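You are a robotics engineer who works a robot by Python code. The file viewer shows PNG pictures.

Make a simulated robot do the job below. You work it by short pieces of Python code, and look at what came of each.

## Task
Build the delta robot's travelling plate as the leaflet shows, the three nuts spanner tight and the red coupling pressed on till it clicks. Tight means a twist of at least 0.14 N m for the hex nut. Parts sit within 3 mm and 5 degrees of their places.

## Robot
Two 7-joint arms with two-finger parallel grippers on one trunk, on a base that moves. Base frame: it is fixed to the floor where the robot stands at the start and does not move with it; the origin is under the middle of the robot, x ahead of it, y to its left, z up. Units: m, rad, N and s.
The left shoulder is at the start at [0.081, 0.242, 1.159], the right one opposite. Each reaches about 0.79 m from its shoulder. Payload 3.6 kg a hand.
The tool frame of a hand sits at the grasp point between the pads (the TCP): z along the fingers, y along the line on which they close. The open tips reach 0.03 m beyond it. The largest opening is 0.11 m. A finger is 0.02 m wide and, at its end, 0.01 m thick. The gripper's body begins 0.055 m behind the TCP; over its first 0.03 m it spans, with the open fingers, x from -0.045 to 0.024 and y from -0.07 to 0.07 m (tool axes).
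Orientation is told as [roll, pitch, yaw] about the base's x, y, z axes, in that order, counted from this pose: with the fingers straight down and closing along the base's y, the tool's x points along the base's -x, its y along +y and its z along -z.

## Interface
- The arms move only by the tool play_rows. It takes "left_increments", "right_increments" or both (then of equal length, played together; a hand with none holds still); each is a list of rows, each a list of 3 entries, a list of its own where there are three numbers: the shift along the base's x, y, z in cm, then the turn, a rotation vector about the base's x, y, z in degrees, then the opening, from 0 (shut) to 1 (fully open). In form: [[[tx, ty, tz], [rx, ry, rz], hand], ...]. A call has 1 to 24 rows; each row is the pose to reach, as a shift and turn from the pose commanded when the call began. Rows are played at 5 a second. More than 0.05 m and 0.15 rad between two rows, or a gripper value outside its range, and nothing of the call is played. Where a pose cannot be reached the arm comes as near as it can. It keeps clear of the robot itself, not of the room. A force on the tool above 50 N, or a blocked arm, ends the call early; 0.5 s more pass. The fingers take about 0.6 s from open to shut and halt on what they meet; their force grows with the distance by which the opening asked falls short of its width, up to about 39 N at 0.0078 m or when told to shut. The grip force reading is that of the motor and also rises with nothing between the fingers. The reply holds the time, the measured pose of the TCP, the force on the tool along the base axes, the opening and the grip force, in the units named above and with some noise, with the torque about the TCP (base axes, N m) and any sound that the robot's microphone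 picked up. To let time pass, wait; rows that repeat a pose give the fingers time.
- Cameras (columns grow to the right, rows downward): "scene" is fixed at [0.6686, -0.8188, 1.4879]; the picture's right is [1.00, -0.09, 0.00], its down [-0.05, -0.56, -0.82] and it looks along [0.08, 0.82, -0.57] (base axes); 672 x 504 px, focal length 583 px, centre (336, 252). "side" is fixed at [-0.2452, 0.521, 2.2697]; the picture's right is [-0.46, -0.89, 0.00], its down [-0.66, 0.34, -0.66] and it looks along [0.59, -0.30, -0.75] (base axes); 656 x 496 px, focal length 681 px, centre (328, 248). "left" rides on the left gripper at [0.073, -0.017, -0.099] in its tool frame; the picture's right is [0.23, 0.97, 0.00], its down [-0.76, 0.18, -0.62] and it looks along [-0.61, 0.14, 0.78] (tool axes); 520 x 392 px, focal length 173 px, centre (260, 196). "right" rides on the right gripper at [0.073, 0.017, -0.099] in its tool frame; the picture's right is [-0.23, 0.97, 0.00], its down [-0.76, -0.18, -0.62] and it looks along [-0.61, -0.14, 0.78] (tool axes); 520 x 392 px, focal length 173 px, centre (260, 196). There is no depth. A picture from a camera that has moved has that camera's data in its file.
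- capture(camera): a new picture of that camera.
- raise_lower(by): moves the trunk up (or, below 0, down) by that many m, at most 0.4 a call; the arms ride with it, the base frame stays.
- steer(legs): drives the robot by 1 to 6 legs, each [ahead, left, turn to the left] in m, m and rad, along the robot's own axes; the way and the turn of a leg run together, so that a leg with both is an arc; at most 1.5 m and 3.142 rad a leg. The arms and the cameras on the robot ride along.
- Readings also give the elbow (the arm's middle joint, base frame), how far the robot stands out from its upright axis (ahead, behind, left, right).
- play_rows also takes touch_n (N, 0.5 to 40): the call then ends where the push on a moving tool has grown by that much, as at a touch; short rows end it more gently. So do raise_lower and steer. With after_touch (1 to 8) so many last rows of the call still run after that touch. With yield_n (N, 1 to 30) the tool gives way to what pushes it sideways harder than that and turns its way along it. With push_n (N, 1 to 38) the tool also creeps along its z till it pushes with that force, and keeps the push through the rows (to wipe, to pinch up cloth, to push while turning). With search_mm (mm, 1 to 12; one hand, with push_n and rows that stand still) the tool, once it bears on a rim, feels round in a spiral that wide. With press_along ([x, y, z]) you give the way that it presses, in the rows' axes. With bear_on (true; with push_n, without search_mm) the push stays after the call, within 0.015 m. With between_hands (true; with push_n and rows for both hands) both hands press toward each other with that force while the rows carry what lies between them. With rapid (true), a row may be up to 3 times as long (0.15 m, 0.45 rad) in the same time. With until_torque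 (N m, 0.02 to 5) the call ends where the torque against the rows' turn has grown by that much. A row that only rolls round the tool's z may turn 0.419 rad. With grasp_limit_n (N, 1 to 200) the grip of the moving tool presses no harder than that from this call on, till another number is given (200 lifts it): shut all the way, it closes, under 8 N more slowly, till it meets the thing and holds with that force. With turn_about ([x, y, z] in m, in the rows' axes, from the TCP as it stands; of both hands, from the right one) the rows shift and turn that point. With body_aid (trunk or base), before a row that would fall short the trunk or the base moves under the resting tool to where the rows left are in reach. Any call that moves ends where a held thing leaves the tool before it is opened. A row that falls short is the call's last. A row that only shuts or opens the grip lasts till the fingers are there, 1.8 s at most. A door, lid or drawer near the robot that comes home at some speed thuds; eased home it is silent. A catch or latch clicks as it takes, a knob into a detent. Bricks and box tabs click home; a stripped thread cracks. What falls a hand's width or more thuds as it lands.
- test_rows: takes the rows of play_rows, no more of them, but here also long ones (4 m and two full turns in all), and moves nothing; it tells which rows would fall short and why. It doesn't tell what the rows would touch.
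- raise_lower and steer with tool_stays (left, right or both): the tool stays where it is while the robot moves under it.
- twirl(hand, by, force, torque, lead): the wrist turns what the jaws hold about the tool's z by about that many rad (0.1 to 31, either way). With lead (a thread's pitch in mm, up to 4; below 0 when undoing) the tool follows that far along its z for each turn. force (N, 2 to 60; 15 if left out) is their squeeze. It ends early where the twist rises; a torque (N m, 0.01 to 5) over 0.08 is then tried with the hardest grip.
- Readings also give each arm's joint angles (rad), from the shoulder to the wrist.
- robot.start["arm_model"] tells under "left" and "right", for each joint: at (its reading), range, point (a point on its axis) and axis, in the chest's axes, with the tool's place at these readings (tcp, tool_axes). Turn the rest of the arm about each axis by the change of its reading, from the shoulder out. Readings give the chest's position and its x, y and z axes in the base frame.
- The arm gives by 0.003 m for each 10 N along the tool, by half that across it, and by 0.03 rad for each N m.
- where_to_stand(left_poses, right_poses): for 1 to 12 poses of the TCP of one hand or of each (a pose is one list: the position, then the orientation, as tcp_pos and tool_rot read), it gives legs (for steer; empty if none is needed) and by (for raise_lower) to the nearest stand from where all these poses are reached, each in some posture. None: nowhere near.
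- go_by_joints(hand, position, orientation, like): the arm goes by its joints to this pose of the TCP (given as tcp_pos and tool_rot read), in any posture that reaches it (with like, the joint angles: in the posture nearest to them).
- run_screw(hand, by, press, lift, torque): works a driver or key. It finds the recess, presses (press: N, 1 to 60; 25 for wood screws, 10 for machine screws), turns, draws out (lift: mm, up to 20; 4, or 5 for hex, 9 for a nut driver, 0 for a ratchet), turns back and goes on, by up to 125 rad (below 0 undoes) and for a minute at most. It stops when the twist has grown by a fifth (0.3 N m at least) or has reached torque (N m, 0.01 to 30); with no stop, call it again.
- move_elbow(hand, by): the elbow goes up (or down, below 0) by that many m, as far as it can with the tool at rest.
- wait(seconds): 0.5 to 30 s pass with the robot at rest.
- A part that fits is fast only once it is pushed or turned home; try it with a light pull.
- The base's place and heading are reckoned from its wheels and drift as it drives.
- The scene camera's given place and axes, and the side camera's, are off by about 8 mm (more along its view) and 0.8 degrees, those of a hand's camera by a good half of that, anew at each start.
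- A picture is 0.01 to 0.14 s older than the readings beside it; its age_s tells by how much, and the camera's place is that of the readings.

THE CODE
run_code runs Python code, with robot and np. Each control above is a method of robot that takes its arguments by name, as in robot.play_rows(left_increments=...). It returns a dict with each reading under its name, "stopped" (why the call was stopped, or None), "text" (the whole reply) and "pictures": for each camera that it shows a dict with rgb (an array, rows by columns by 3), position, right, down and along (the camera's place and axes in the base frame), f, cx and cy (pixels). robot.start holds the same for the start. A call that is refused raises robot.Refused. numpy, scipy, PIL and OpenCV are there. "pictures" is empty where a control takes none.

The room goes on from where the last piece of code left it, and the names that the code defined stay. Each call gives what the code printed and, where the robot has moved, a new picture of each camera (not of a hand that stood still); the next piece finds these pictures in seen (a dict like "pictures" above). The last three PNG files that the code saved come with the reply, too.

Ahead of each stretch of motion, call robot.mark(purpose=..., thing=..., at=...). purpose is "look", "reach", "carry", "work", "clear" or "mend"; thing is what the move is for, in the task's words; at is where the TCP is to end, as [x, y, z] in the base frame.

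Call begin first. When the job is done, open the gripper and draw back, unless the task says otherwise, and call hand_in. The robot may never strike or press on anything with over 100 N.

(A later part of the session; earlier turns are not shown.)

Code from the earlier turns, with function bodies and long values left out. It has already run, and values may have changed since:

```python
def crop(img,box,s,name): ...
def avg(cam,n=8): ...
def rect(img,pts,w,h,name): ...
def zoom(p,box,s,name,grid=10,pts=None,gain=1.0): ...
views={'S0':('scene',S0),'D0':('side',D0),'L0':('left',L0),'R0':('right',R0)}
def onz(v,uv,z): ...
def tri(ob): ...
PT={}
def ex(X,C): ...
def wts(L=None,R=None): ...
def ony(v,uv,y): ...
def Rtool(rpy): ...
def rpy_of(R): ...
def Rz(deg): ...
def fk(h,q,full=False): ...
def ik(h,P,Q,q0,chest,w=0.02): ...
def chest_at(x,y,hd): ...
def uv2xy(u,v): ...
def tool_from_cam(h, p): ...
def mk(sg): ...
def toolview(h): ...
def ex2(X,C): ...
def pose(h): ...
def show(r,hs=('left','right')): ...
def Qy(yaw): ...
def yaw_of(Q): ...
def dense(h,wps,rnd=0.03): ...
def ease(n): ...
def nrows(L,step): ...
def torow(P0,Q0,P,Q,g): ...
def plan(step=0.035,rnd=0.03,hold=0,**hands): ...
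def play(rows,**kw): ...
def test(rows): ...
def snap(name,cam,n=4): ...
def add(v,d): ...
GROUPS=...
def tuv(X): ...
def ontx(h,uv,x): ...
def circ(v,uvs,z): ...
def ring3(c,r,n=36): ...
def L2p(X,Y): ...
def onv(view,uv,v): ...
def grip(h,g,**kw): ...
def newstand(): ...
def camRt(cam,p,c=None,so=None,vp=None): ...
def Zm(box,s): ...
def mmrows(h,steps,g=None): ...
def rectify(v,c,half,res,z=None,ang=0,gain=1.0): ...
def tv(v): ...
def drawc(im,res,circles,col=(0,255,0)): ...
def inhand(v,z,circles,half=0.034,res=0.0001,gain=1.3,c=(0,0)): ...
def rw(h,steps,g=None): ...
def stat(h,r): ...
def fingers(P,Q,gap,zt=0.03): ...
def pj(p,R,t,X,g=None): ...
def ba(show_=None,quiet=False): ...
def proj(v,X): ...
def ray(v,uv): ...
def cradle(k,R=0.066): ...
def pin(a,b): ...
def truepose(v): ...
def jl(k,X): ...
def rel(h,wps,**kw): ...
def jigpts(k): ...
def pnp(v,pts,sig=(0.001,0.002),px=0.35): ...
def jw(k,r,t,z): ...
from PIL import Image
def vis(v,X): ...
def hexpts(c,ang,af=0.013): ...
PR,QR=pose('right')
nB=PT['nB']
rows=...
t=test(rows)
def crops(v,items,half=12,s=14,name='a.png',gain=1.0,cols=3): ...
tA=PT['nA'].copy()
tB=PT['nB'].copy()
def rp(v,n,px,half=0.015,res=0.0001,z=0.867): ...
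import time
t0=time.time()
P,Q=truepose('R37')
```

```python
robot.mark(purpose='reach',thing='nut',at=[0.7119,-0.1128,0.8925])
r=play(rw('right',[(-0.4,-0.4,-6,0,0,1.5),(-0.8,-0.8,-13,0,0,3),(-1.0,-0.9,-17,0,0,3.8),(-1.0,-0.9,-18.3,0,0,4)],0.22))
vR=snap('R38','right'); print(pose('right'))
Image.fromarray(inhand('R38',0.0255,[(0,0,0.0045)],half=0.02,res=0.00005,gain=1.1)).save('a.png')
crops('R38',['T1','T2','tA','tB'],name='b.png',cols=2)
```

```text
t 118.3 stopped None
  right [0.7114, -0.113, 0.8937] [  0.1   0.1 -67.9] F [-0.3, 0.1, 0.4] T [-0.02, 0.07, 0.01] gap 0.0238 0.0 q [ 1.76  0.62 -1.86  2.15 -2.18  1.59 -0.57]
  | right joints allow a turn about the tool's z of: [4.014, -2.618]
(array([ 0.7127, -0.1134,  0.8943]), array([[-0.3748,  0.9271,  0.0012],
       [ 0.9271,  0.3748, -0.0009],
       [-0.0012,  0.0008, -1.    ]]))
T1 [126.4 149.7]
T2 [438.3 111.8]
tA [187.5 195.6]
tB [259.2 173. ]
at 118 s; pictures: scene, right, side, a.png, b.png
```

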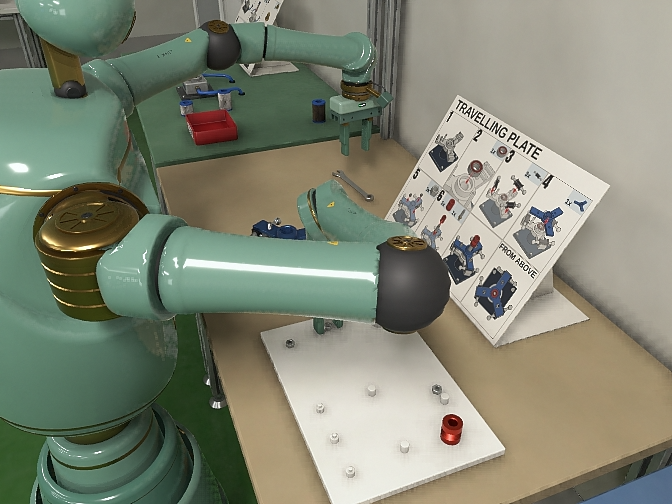

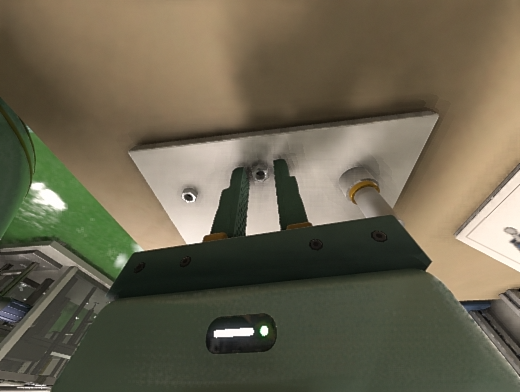

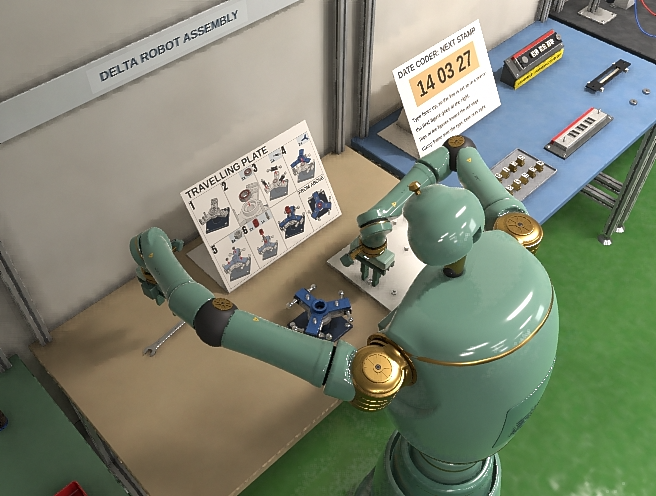

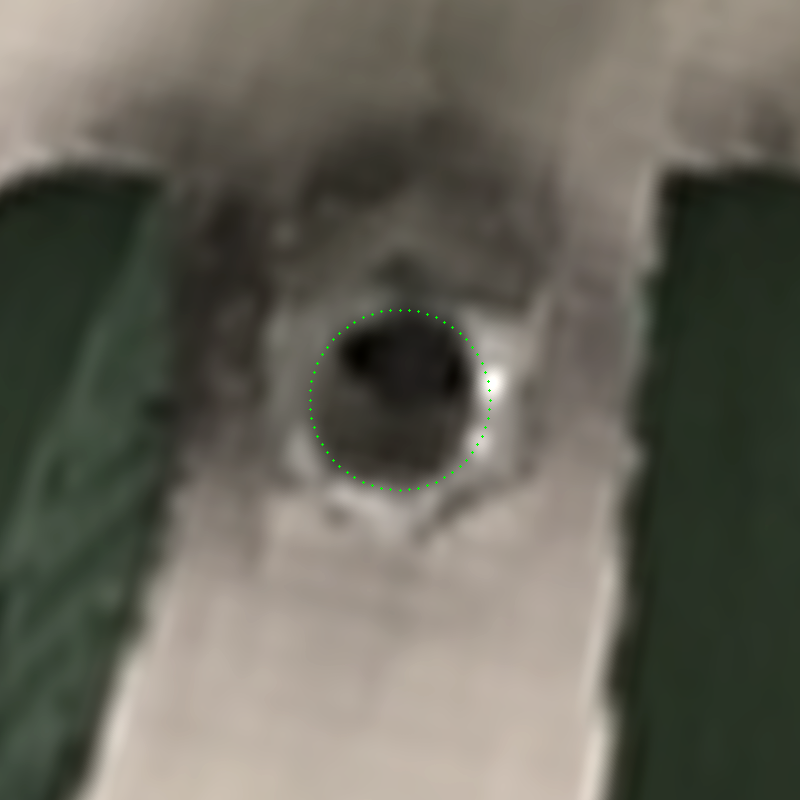

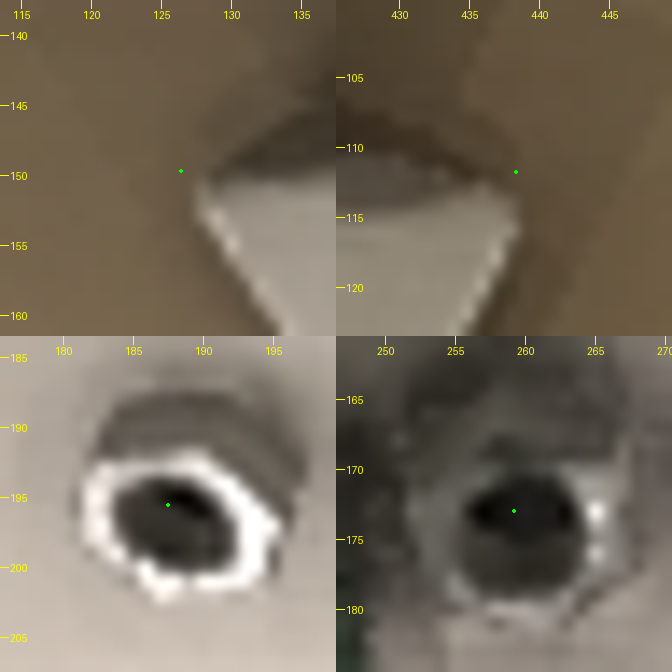

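```python
P,Q=pnp('R38',[('T1',(127.1,151.3)),('T2',(439.0,113.6)),('tA',(188.0,197.0)),('tB',(259.7,174.6))]); print(P, Q.T@(PT['tB']-P)*1000)
r=grip('right',0.0,grasp_limit_n=20)
vR=snap('R39','right'); print(pose('right'))
Image.fromarray(inhand('R39',0.026,[(0,0,0.0045)],half=0.02,res=0.00005,gain=1.3)).save('a.png')
```

```text
R38 vp [-0.5  0.9 -0.7  0.6  0.5 -0.2] res [[-0.0, -0.0], [-0.0, -0.0], [0.0, -0.1], [0.0, -0.1]]
[ 0.7121 -0.1125  0.8935] [-0.132  -0.3002 26.4275]
t 119.4 stopped None
  right [0.7113, -0.1134, 0.8936] [ -0.2   0.  -67.7] F [-0.6, 0.7, 1.7] T [-0.02, 0.02, 0.03] gap 0.0125 20.9 q [ 1.76  0.62 -1.86  2.15 -2.18  1.59 -0.57]
  | right joints allow a turn about the tool's z of: [4.014, -2.618]
(array([ 0.7116, -0.1126,  0.894 ]), array([[-0.374 ,  0.9274, -0.0036],
       [ 0.9274,  0.374 , -0.0014],
       [ 0.    , -0.0039, -1.    ]]))
at 119 s; pictures: scene, right, side, a.png
```

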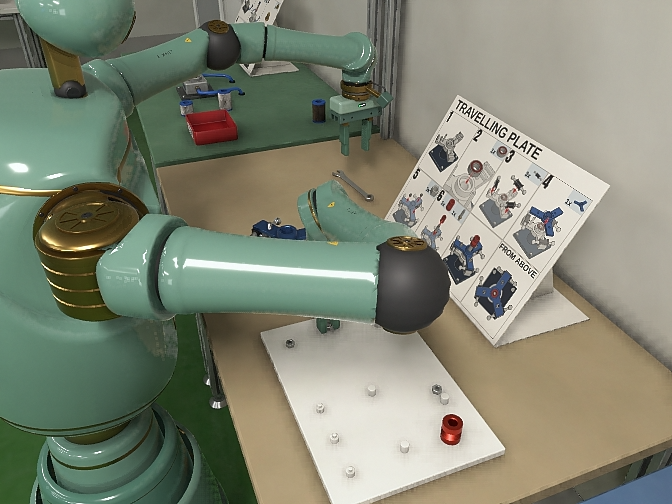

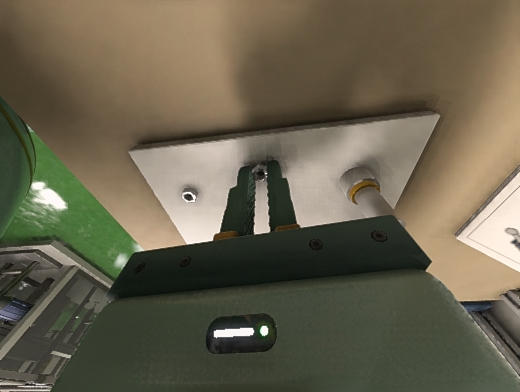

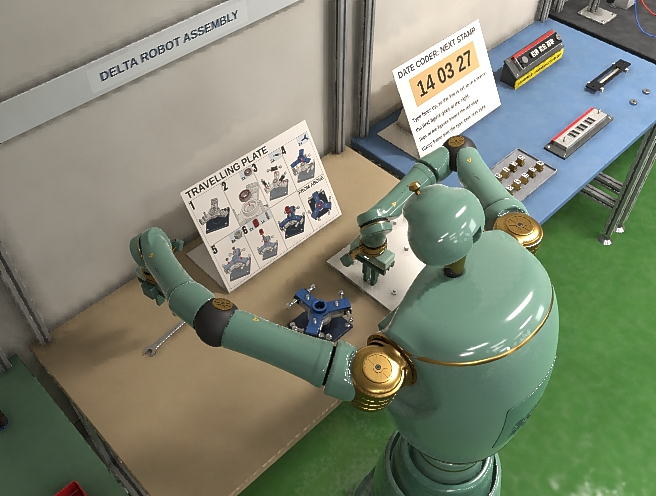

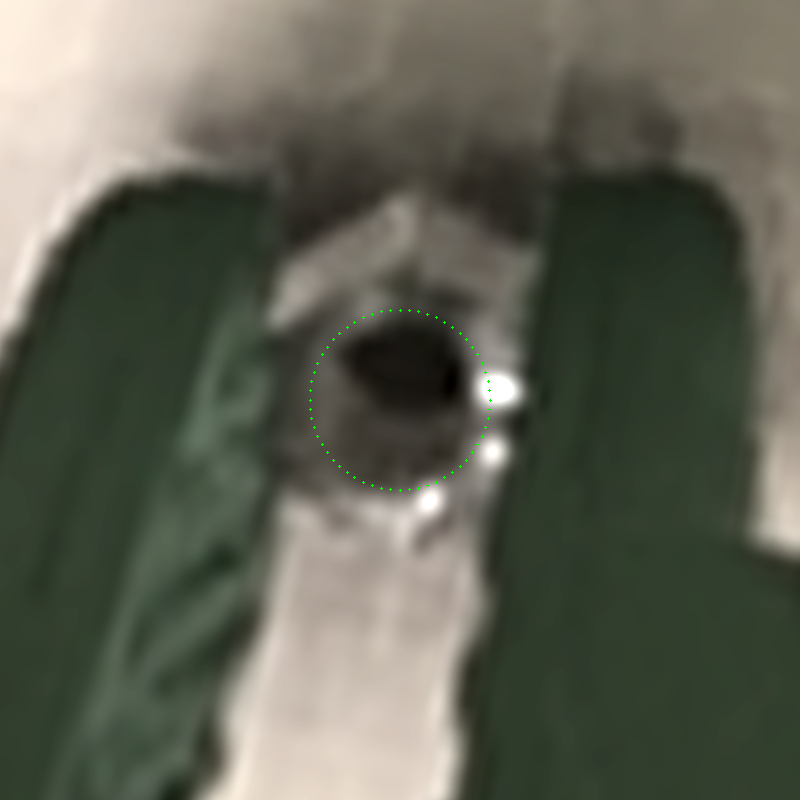

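```python
PR,QR=pose('right'); s=PT['s0']
rows=plan(right=[(PR+[0,0,0.05],None,0),([0.705,-0.05,0.998],-68,0),([s[0],s[1]-0.02,0.998],-68,0),([s[0],s[1],0.984],-68,0)],step=0.035,rnd=0.025)
t=test(rows)
if 'every row' in t:
    robot.mark(purpose='carry',thing='nut',at=[s[0],s[1],0.984])
    r=play(rows)
    vR=snap('R40','right'); print(pose('right'))
    Image.fromarray(inhand('R40',0.0264,[(0,0,0.0045)],half=0.02,res=0.00005,gain=1.3)).save('a.png')
    crops('R40',['J2','J1','s0','s1','s2','T2'],name='b.png')
```

```text
10 rows: every row is in reach
t 121.8 stopped None
  right [0.6955, 0.0804, 0.9827] [  0.2  -0.1 -67.7] F [0.5, -0.8, 0.1] T [0.01, 0.0, -0.03] gap 0.0125 20.6 q [ 1.9   0.02 -1.7   1.57 -1.95  1.75 -0.64]
  | right joints allow a turn about the tool's z of: [4.014, -2.269]
(array([0.6942, 0.0816, 0.983 ]), array([[-0.3749,  0.9271,  0.0023],
       [ 0.9271,  0.3749, -0.0018],
       [-0.0025,  0.0014, -1.    ]]))
J2 [260.3  89.6]
J1 [175.7 101.5]
s0 [260.2 165.6]
s1 [176.4 133.7]
s2 [205.4 201.9]
T2 [322.9 215.2]
at 122 s; pictures: scene, right, side, a.png, b.png
```

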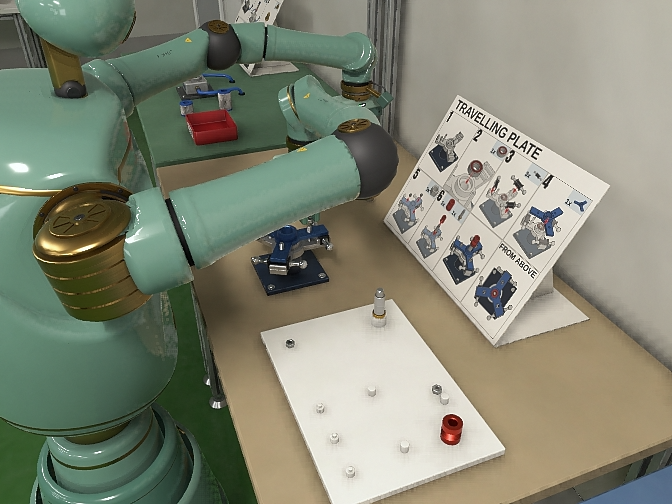

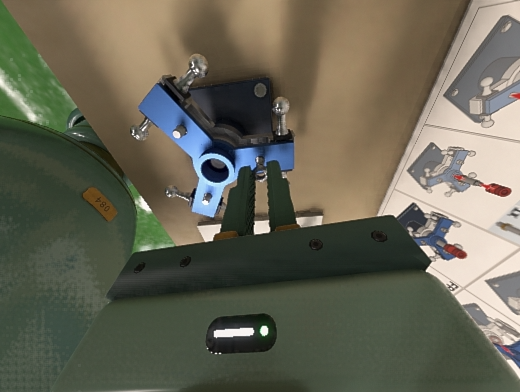

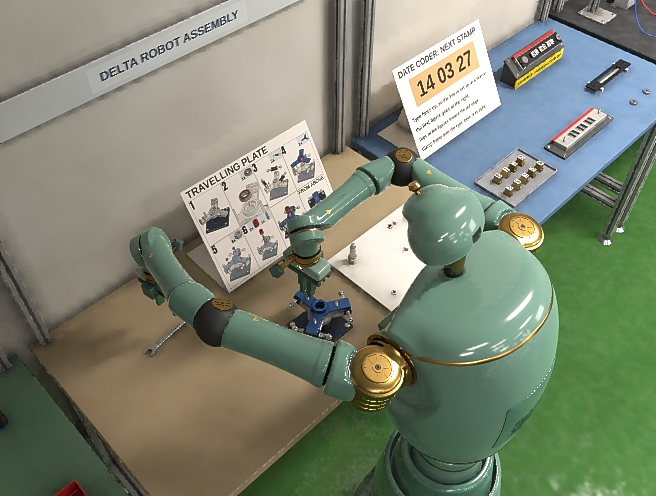

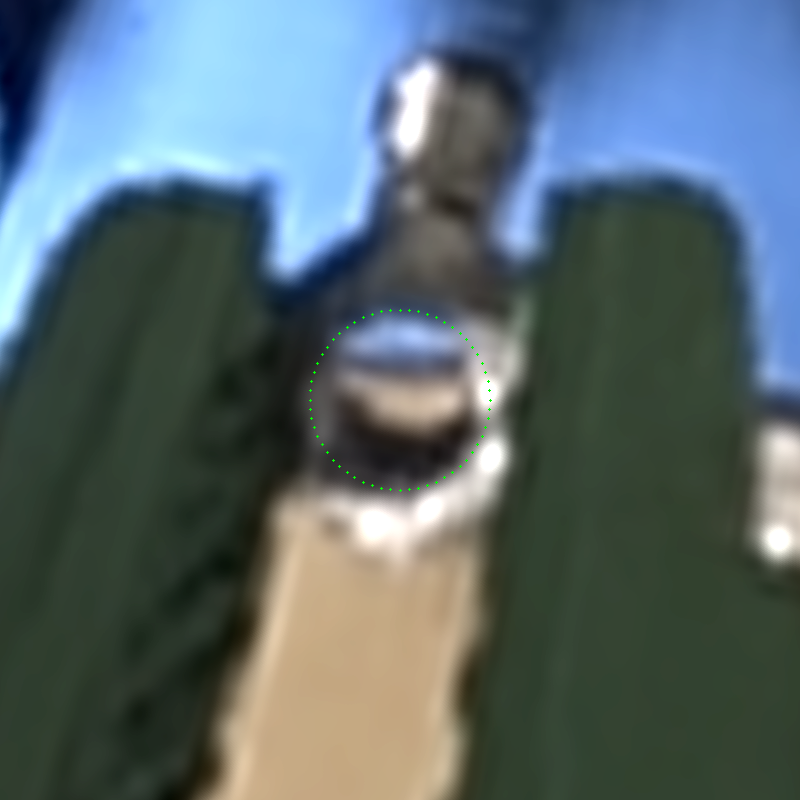

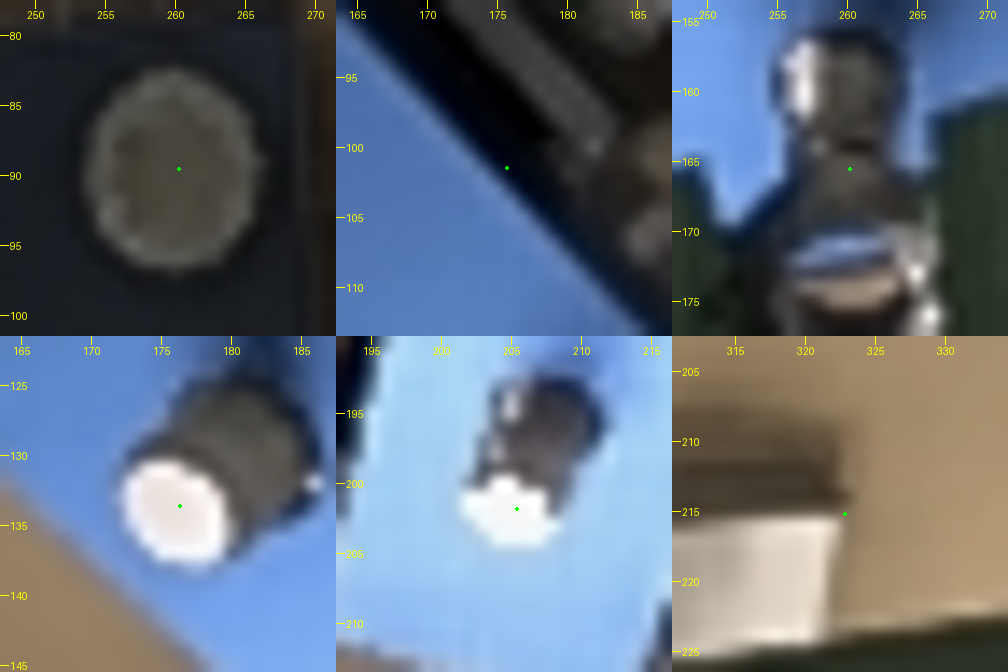

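```python
P,Q=pnp('R40',[('J2',(259.8,89.6)),('s1',(176.0,134.1)),('s2',(204.9,202.2)),('T2',(322.6,215.4))]); print(P,np.degrees(rpy_of(Q)))
NUT=np.array([-0.0001,0,0.033])
print('nut bottom - stud',(P+Q@NUT-PT['s0'])*1000)
b=PT['s0'].copy(); b[2]=0.931
zoom(vR,(240,145,280,190),20,'a.png',grid=5,pts=list(proj('R40',ring3(b,0.0045)))+list(proj('R40',ring3(PT['s0'],0.0035))),gain=1.3)
```

```text
R40 vp [ 0.3  0.3 -0.2 -0.  -0.5  0. ] res [[0.1, 0.2], [-0.2, -0.1], [0.1, -0.0], [0.0, -0.0]]
[0.6946 0.0818 0.9828] [  0.1091  -0.1548 -67.9821]
nut bottom - stud [ 0.2798 -0.2585  7.7942]
at 122 s; pictures: a.png
```

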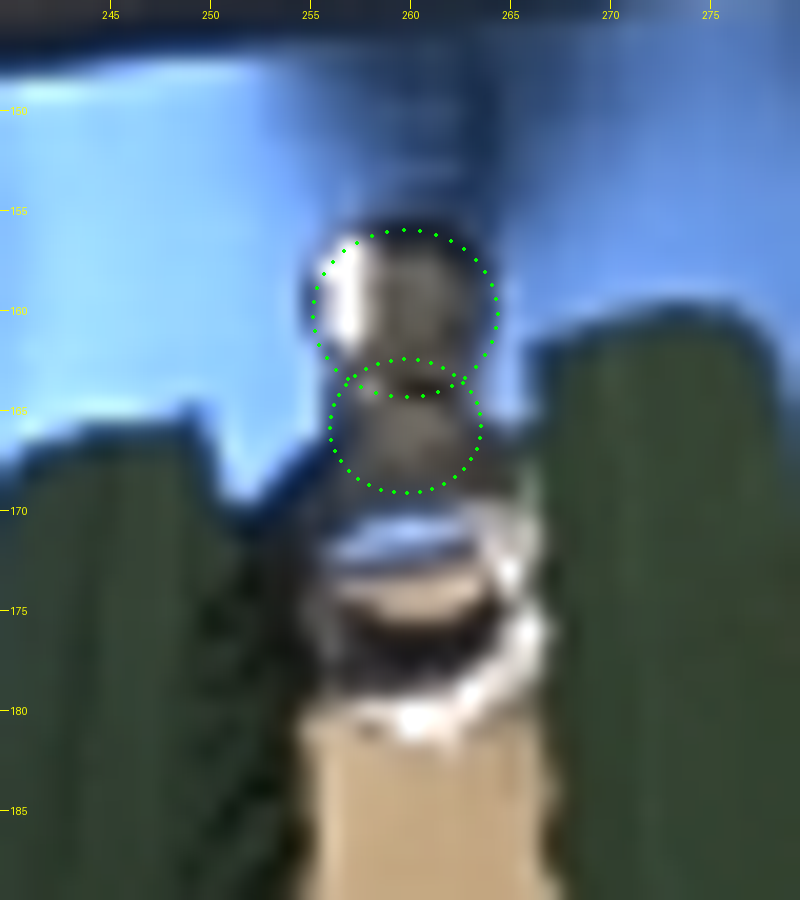

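```python
robot.mark(purpose='carry',thing='nut',at=[0.6944,0.0819,0.972])
r=play(rw('right',[(-0.1,0.1,-z) for z in (3,5.5,7,8,9,10,11,12,13,14,15,16,17,18,19)]),touch_n=3)
vR=snap('R41','right'); print(pose('right'))
Image.fromarray(inhand('R41',0.0264,[(0,0,0.0045)],half=0.02,res=0.00005,gain=1.3)).save('a.png')
crops('R41',['J2','s0','s1','s2','T2'],name='b.png')
```

```text
t 125.0 stopped stopped in row 13 (right hand): the force on the tool changed by as much as was asked; the commanded pose now lies on the row's line, as far along as the tool got
  right [0.6955, 0.0812, 0.9674] [  0.1  -0.1 -67.7] F [-3.2, -2.0, 0.3] T [-0.05, 0.06, 0.0] gap 0.0124 20.1 q [ 1.86  0.01 -1.7   1.57 -2.    1.74 -0.64]
  | right joints allow a turn about the tool's z of: [4.014, -2.443]
  | stopped in row 13 (right hand): the force on the tool changed by as much as was asked; the commanded pose now lies on the row's line, as far along as the tool got
(array([0.6944, 0.0819, 0.9678]), array([[-0.3749,  0.9271,  0.0011],
       [ 0.9271,  0.3749, -0.003 ],
       [-0.0032, -0.0001, -1.    ]]))
J2 [260.3  92. ]
s0 [260.  174.5]
s1 [168.7 141. ]
s2 [201.7 211.7]
T2 [325.3 221.5]
at 125 s; pictures: scene, right, side, a.png, b.png
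```

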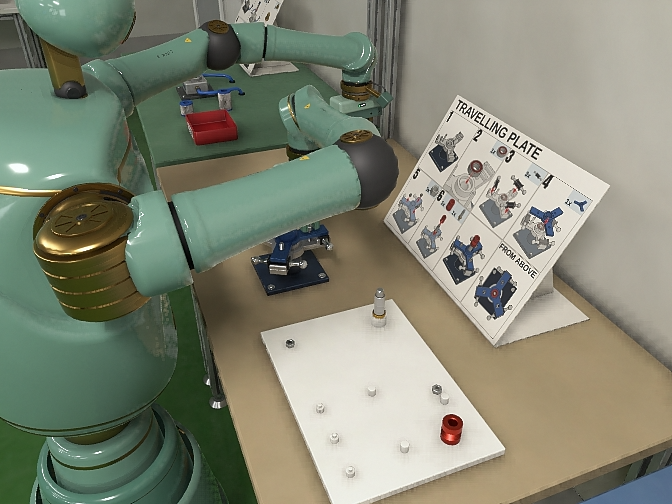

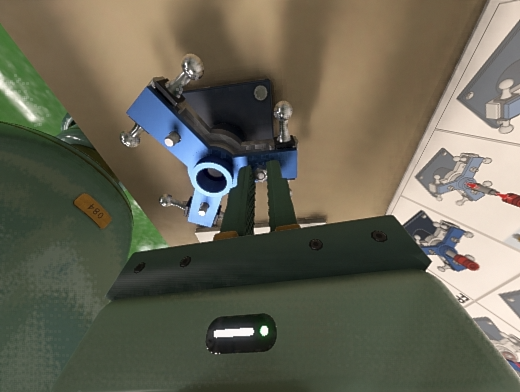

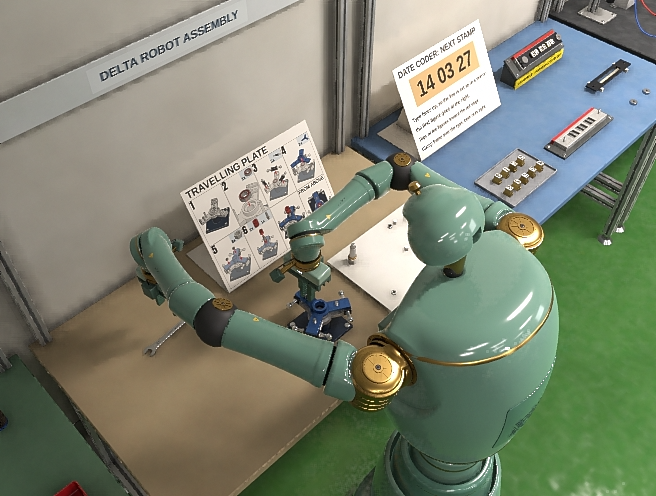

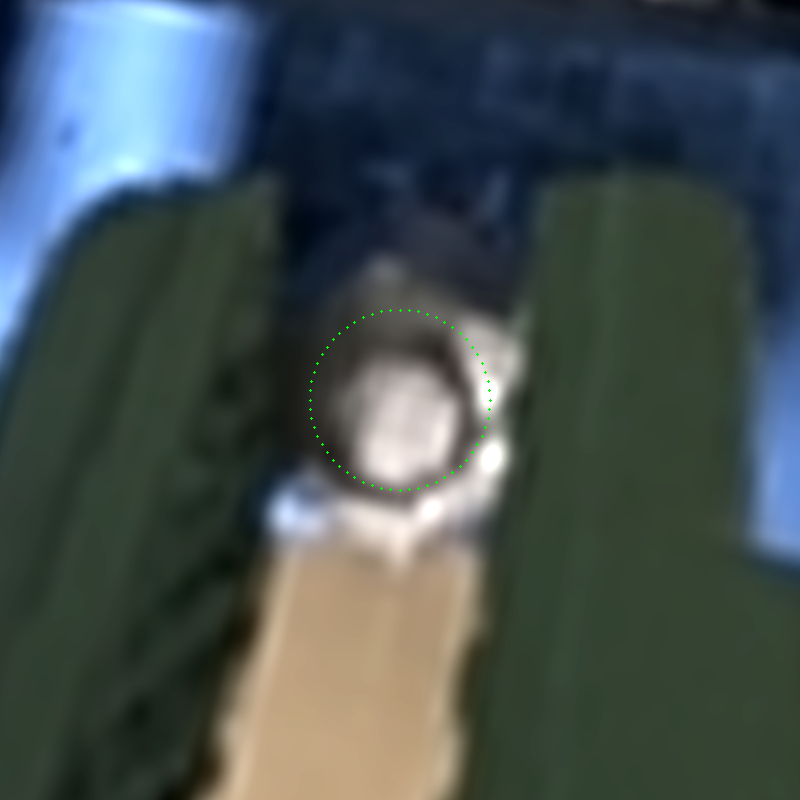

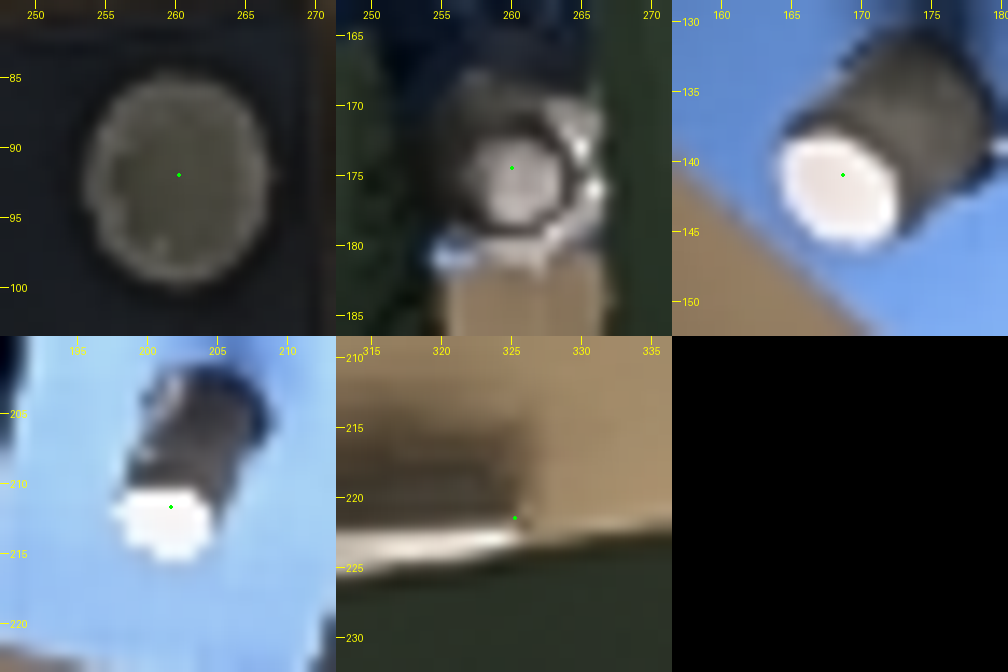

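```python
P,Q=pnp('R41',[('J2',(260.1,92.3)),('s1',(168.3,142.2)),('s2',(201.2,212.9)),('s0',(260.3,175.5))]); print(P,np.degrees(rpy_of(Q)),(P+Q@NUT-PT['s0'])*1000)
robot.mark(purpose='work',thing='nut',at=[0.6944,0.0819,0.964])
r=robot.twirl(hand='right',by=20,force=15,lead=1.4); show(r,['right'])
vR=snap('R42','right'); print(pose('right'))
zoom(vR,(200,110,320,220),8,'a.png',gain=1.2)
```

```text
R41 vp [-0.1  0.2 -1.2  0.3 -0.6 -0.3] res [[0.1, 0.2], [-0.1, -0.2], [0.3, -0.1], [-0.2, 0.1]]
[0.6943 0.0821 0.9667] [  0.0356  -0.1806 -68.0012] [ 0.0076  0.006  -8.3055]
t 188.1 stopped None
  right [0.6932, 0.0817, 0.9653] [   0.2    0.3 -134.8] F [0.3, 0.4, -0.3] T [-0.01, 0.02, 0.01] gap 0.0213 0.0 q [ 1.95 -0.   -1.81  1.58 -1.83  1.59  0.59]
  | fingers rolled: 20.001
  | strokes: 8
(array([0.6941, 0.0808, 0.9651]), array([[ 0.7067,  0.7075,  0.0055],
       [ 0.7075, -0.7067,  0.0022],
       [ 0.0054,  0.0024, -1.    ]]))
at 188 s; pictures: scene, right, side, a.png
```

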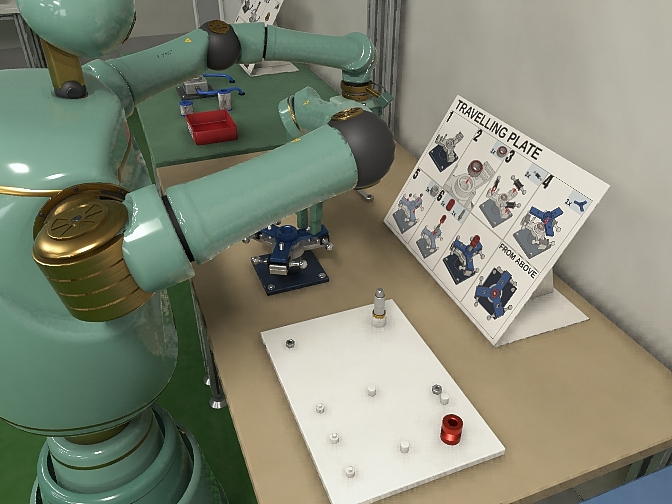

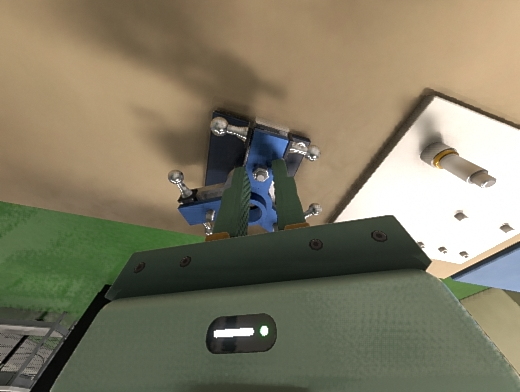

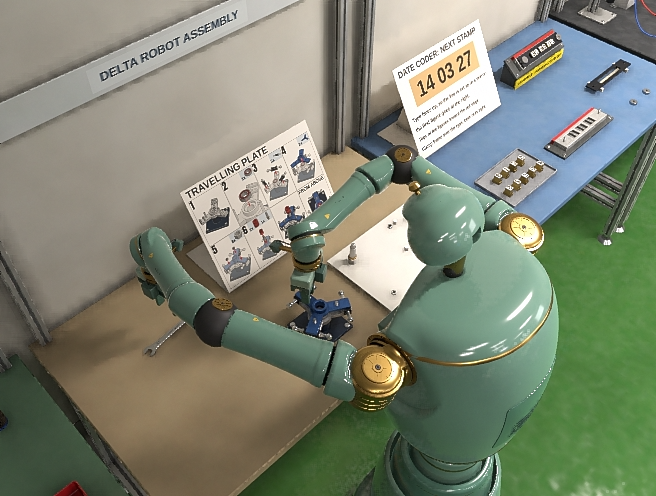

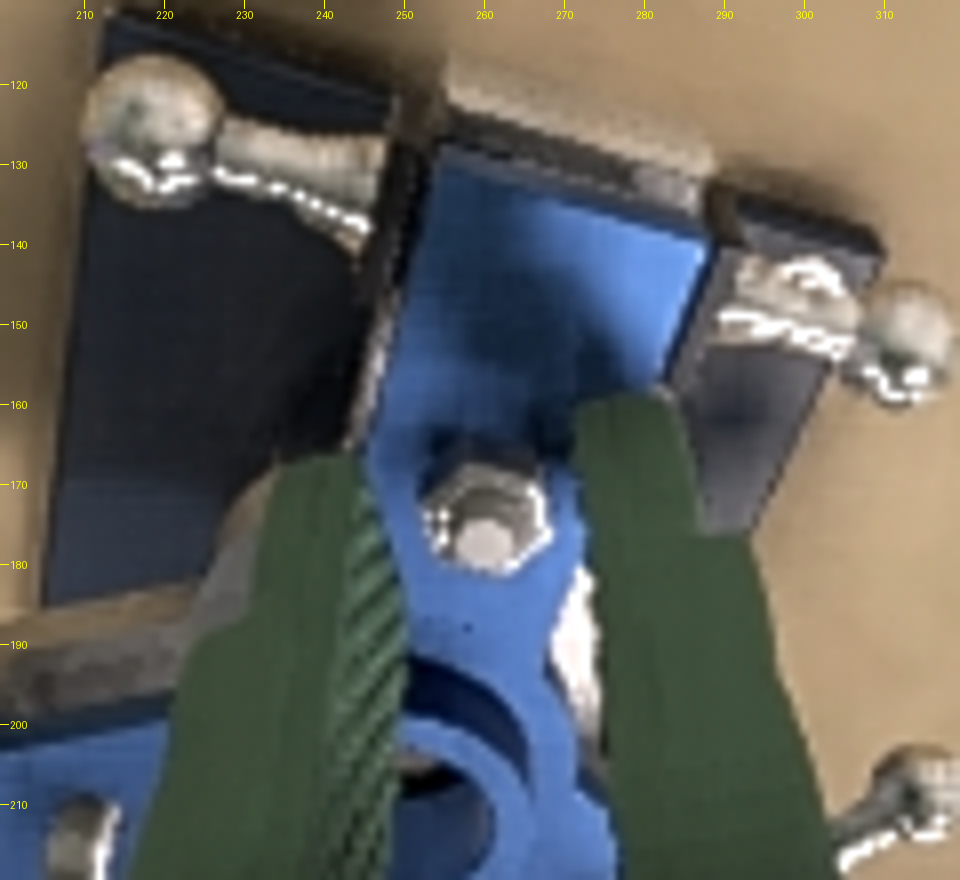

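```python
print(r['text'])
vR=snap('R42','right',n=8)
crops('R42',['s0','T2','shaft','J3','J2','T3'],name='b.png')
zoom(vR,(244,156,276,188),30,'a.png',grid=2,gain=1.2)
vS=snap('S8','scene',n=8); zoom(vS,(280,210,345,270),15,'c.png',gain=1.3)
```

```text
time_s: 188.1
left_tcp_pos: [0.8193, 0.3955, 0.9745]
left_tool_rot: [0.004, 0.006, 2.015]
left_contact_force: [-0.2, 0.3, 0.4]
left_mean force: [0.14, 0.18, -0.26]
left_ft_torque: [0.0, 0.01, -0.01]
left_finger_gap: 0.0439
left_finger_force: 0.1
left_joint angles: [1.946, 0.515, -2.073, 0.84, 2.491, -1.682, 2.454]
left_elbow: [0.5383, 0.3485, 1.201]
right_tcp_pos: [0.6932, 0.0817, 0.9653]
right_tool_rot: [0.003, 0.006, -2.352]
right_contact_force: [0.3, 0.4, -0.3]
right_mean force: [0.13, -0.45, -0.15]
right_ft_torque: [-0.01, 0.02, 0.01]
right_finger_gap: 0.0213
right_finger_force: 0.0
right_joint angles: [1.953, -0.003, -1.81, 1.578, -1.834, 1.59, 0.586]
right_elbow: [0.7417, -0.1976, 1.2129]
trunk travel left (down, up): [-0.275, 0.488]
robot x, y, heading: [0.307, -0.1159, 0.315]
stands out: [0.706, 0.318, 0.444, 0.299]
chest position: [0.3673, -0.0973, 1.1611]
chest axes: [[0.9364, 0.3061, -0.1718], [-0.3108, 0.9505, -0.0001], [0.1632, 0.0535, 0.9851]]
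fingers rolled: 20.001
strokes: 8
s0 [259.  175.7]
T2 [434.1  94.3]
shaft [486.  180.4]
J3 [298.6 145.9]
J2 [219.4 122.8]
T3 [627.8 173.1]
at 188 s; pictures: b.png, a.png, c.png
```

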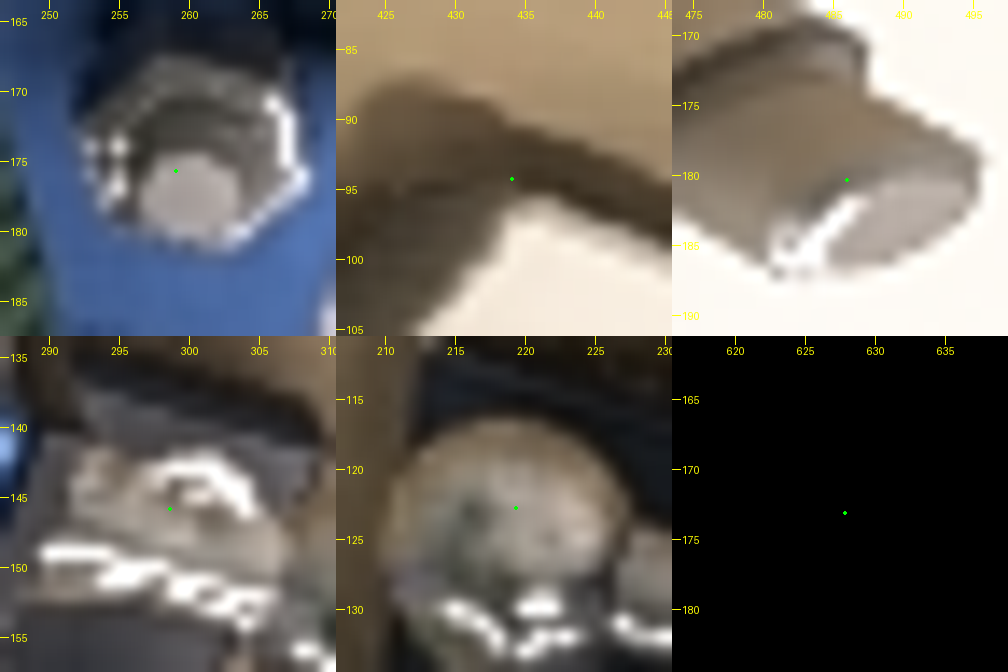

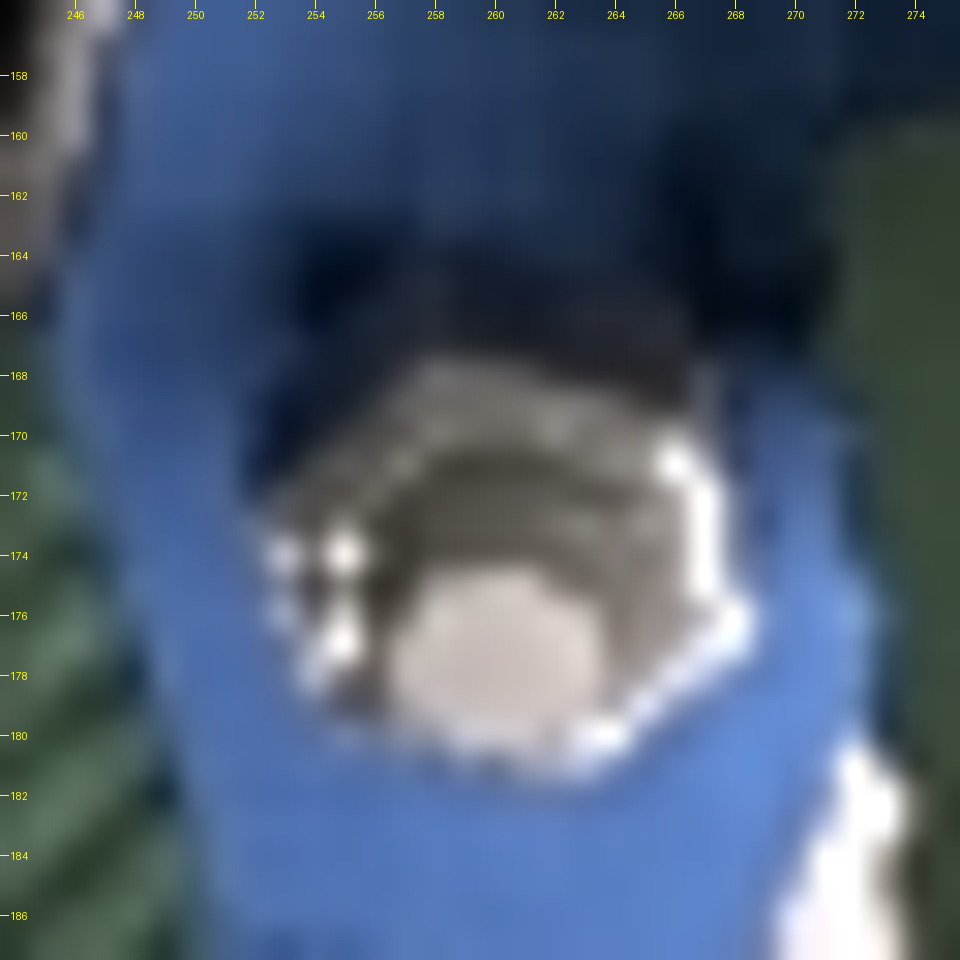

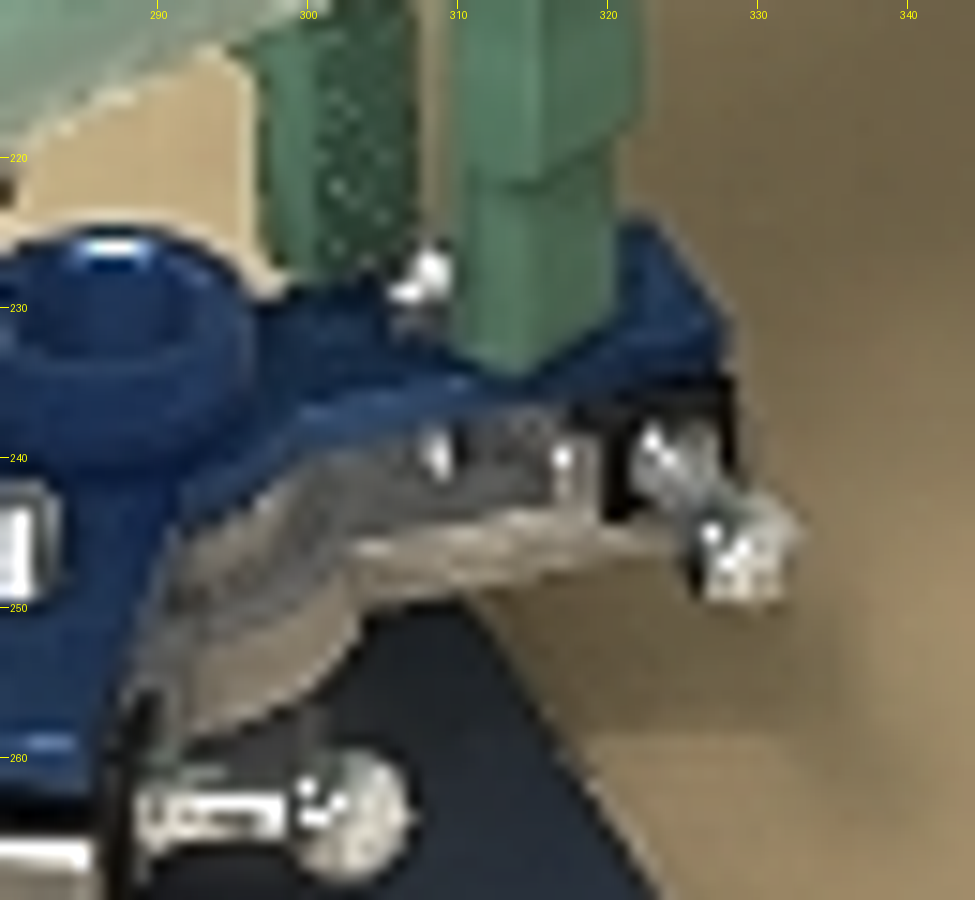

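```python
P,Q=pnp('R42',[('s0',(260.1,177.6)),('T2',(434.6,95.3)),('shaft',(489.6,183.5))],sig=(0.0015,0.003)); print(P)
V=[(257.7,167.6),(266.6,169.4),(268.4,176.6),(262.9,181.5),(254.7,179.7),(251.8,173.0)]
for z in (0.936,0.937,0.938,0.939,0.940):
    X=np.array([onz('R42',uv,z) for uv in V]); c=X.mean(0); d=X-c
    print(z,np.round((c-PT['s0'])*1000,2),np.round(np.linalg.norm(d,axis=1)*1000,1),np.round(np.degrees(np.arctan2(d[:,1],d[:,0]))%60,1))
# plate top height from its end corners
for uv in [(254.4,128.9),(288.0,139.6)]:
    print([np.round(jl(0,onz('R42',uv,z)),1).tolist() for z in (0.930,0.931,0.932)])
for uv in [(170.4,131.9),(170.7,162.8),(329.7,91.3),(348.4,122.3)]: 
    X=onz(tv('R34'),uv,0.031); print(np.round(X*1000,1), np.round(np.linalg.norm(X[:2]-[-0.0004,0])*1000,1))
```

```text
R42 vp [-0.2  0.3 -1.9  4.1 -4.3 -0.4] res [[-0.4, 0.3], [1.2, 0.6], [-0.7, -0.9]]
[0.6943 0.0816 0.9627]
0.936 [-0.21 -0.77 -5.96] [7.3 7.4 7.3 7.4 7.1 7.5] [49.8 47.  47.  50.1 47.7 48.7]
0.937 [ 0.31 -0.44 -4.96] [7.3 7.4 7.2 7.3 7.1 7.5] [49.8 47.  47.  50.1 47.7 48.7]
0.938 [ 0.82 -0.11 -3.96] [7.2 7.3 7.2 7.2 7.  7.4] [49.8 47.  47.  50.1 47.7 48.7]
0.939 [ 1.34  0.21 -2.96] [7.2 7.3 7.1 7.2 7.  7.4] [49.8 47.  47.  50.1 47.7 48.7]
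0.94 [ 1.86  0.54 -1.96] [7.1 7.2 7.  7.1 6.9 7.3] [49.8 47.  47.  50.1 47.7 48.7]
[[76.5, 13.7, 930.0], [76.8, 13.8, 931.0], [77.1, 13.8, 932.0]]
[[75.8, -13.9, 930.0], [76.1, -13.7, 931.0], [76.4, -13.4, 932.0]]
[ 49.1 -58.3  31. ] 76.5
[ 25.5 -72.2  31. ] 76.7
[49.3 58.4 31. ] 76.7
[26.1 72.2 31. ] 76.9
at 188 s; pictures: none, as the robot has not moved
```

```python
robot.mark(purpose='work',thing='nut',at=[0.6944,0.0819,0.963])
r=robot.twirl(hand='right',by=6.3,force=22,lead=1.25); show(r,['right'])
vR=snap('R43','right',n=6); print(pose('right'))
zoom(vR,(244,156,276,188),30,'a.png',grid=2,gain=1.2)
```

```text
t 213.2 stopped None
  right [0.6947, 0.0812, 0.9638] [   0.1    0.3 -136.5] F [0.6, 0.3, -1.4] T [0.01, -0.01, 0.0] gap 0.0208 0.1 q [ 1.97 -0.   -1.83  1.58 -1.8   1.56  0.62]
  | fingers rolled: 6.301
  | strokes: 4
(array([0.6946, 0.0818, 0.9642]), array([[ 0.7276,  0.686 ,  0.0043],
       [ 0.686 , -0.7276,  0.006 ],
       [ 0.0072, -0.0014, -1.    ]]))
at 213 s; pictures: scene, side, a.png
```

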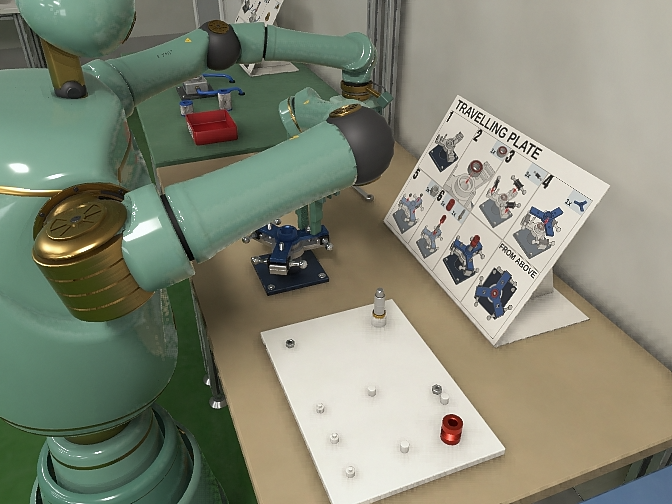

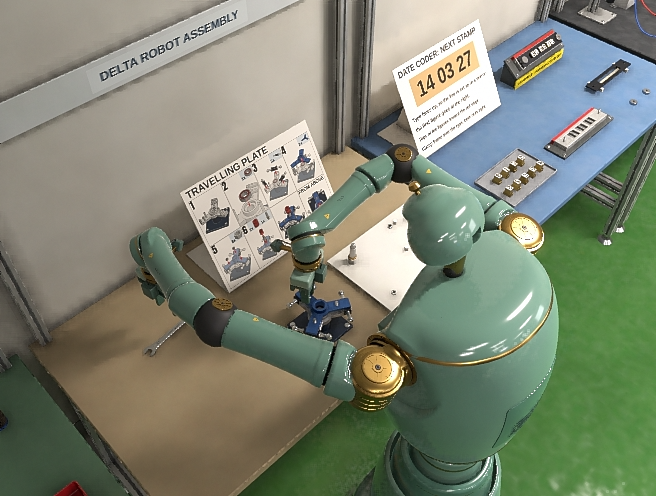

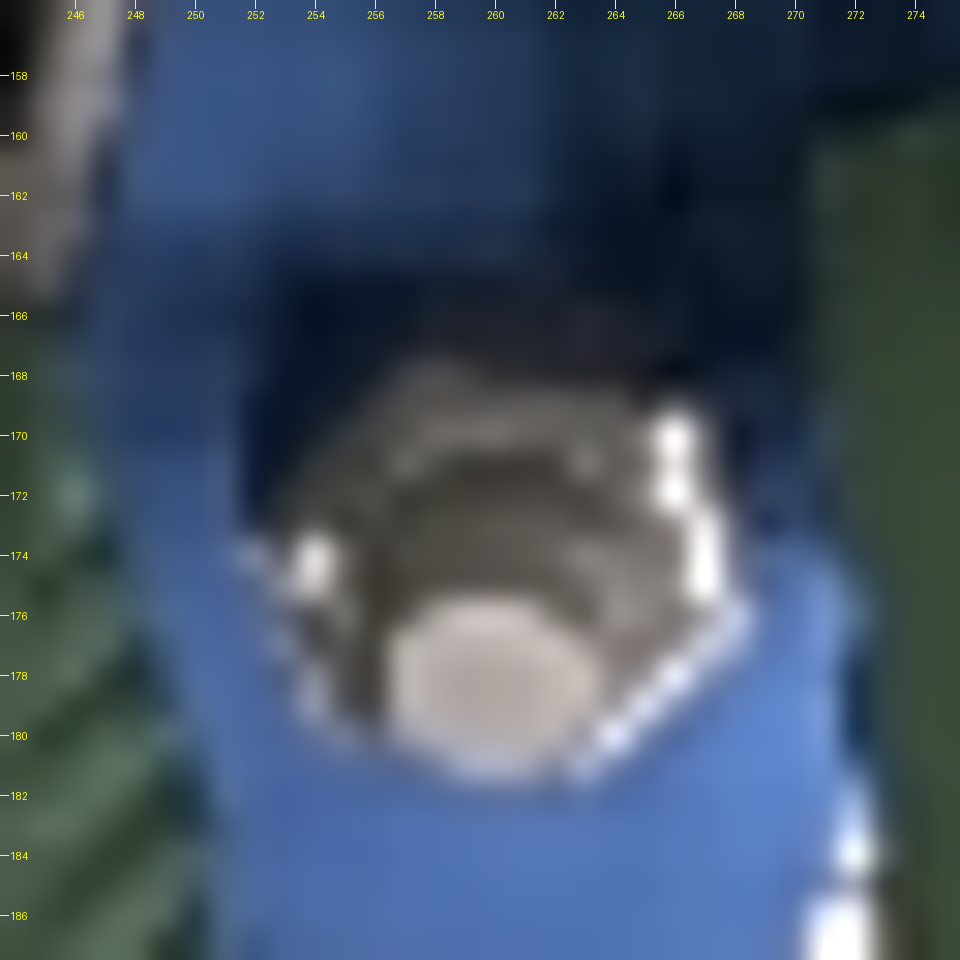

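```python
def zon(v,uv,X):
    t,d=ray(v,uv); s=np.dot(X[:2]-t[:2],d[:2])/np.dot(d[:2],d[:2]); Y=t+s*d; return Y[2],np.linalg.norm(Y[:2]-X[:2])
for v,top,hole,s in [('R36',(303.6,144.6),(300.5,139.0),'s0'),('R36',(207.8,165.2),(211.3,158.8),'s1'),('R36',(270.0,214.3),(269.4,206.7),'s2'),('R42',(260.1,177.6),(260.3,174.6),'s0')]:
    a=zon(v,top,PT[s]); b=zon(v,hole,PT[s]); print(v,s,np.round([a[0],b[0],(a[0]-b[0])*1000,b[1]*1000],4))
views['R43'][1]['vp']=views['R42'][1]['vp'].copy()
a=zon('R43',(259.8,178.5),PT['s0']); b=zon('R43',(260.1,174.7),PT['s0']); print(a,b,a[0]-b[0])
a=zon('R41',(260.3,175.5),PT['s0']); b=zon('R41',(260.2,175.0),PT['s0']); print(a,b,a[0]-b[0])
zoom(views['R41'][1],(155,120,195,160),22,'a.png',grid=2,pts=list(proj('R41',ring3(PT['s1']*[1,1,0]+[0,0,0.931],0.0047))))
zoom(views['R41'][1],(244,156,276,188),30,'b.png',grid=2,gain=1.4)
```

```text
R36 s0 [ 0.9418  0.9306 11.2145  0.168 ]
R36 s1 [ 0.9419  0.9306 11.2846  0.3866]
R36 s2 [ 0.9419  0.9308 11.0724  0.0907]
R42 s0 [0.9415 0.9367 4.7886 0.4903]
(np.float64(0.9405139630249794), np.float64(0.0006215573383731712)) (np.float64(0.934405798127642), np.float64(0.00039287180355937473)) 0.006108164897337343
(np.float64(0.9418825303837149), np.float64(0.00020494269540485057)) (np.float64(0.9410887041928176), np.float64(0.00012126901760643728)) 0.0007938261908972954
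at 213 s; pictures: a.png, b.png
```

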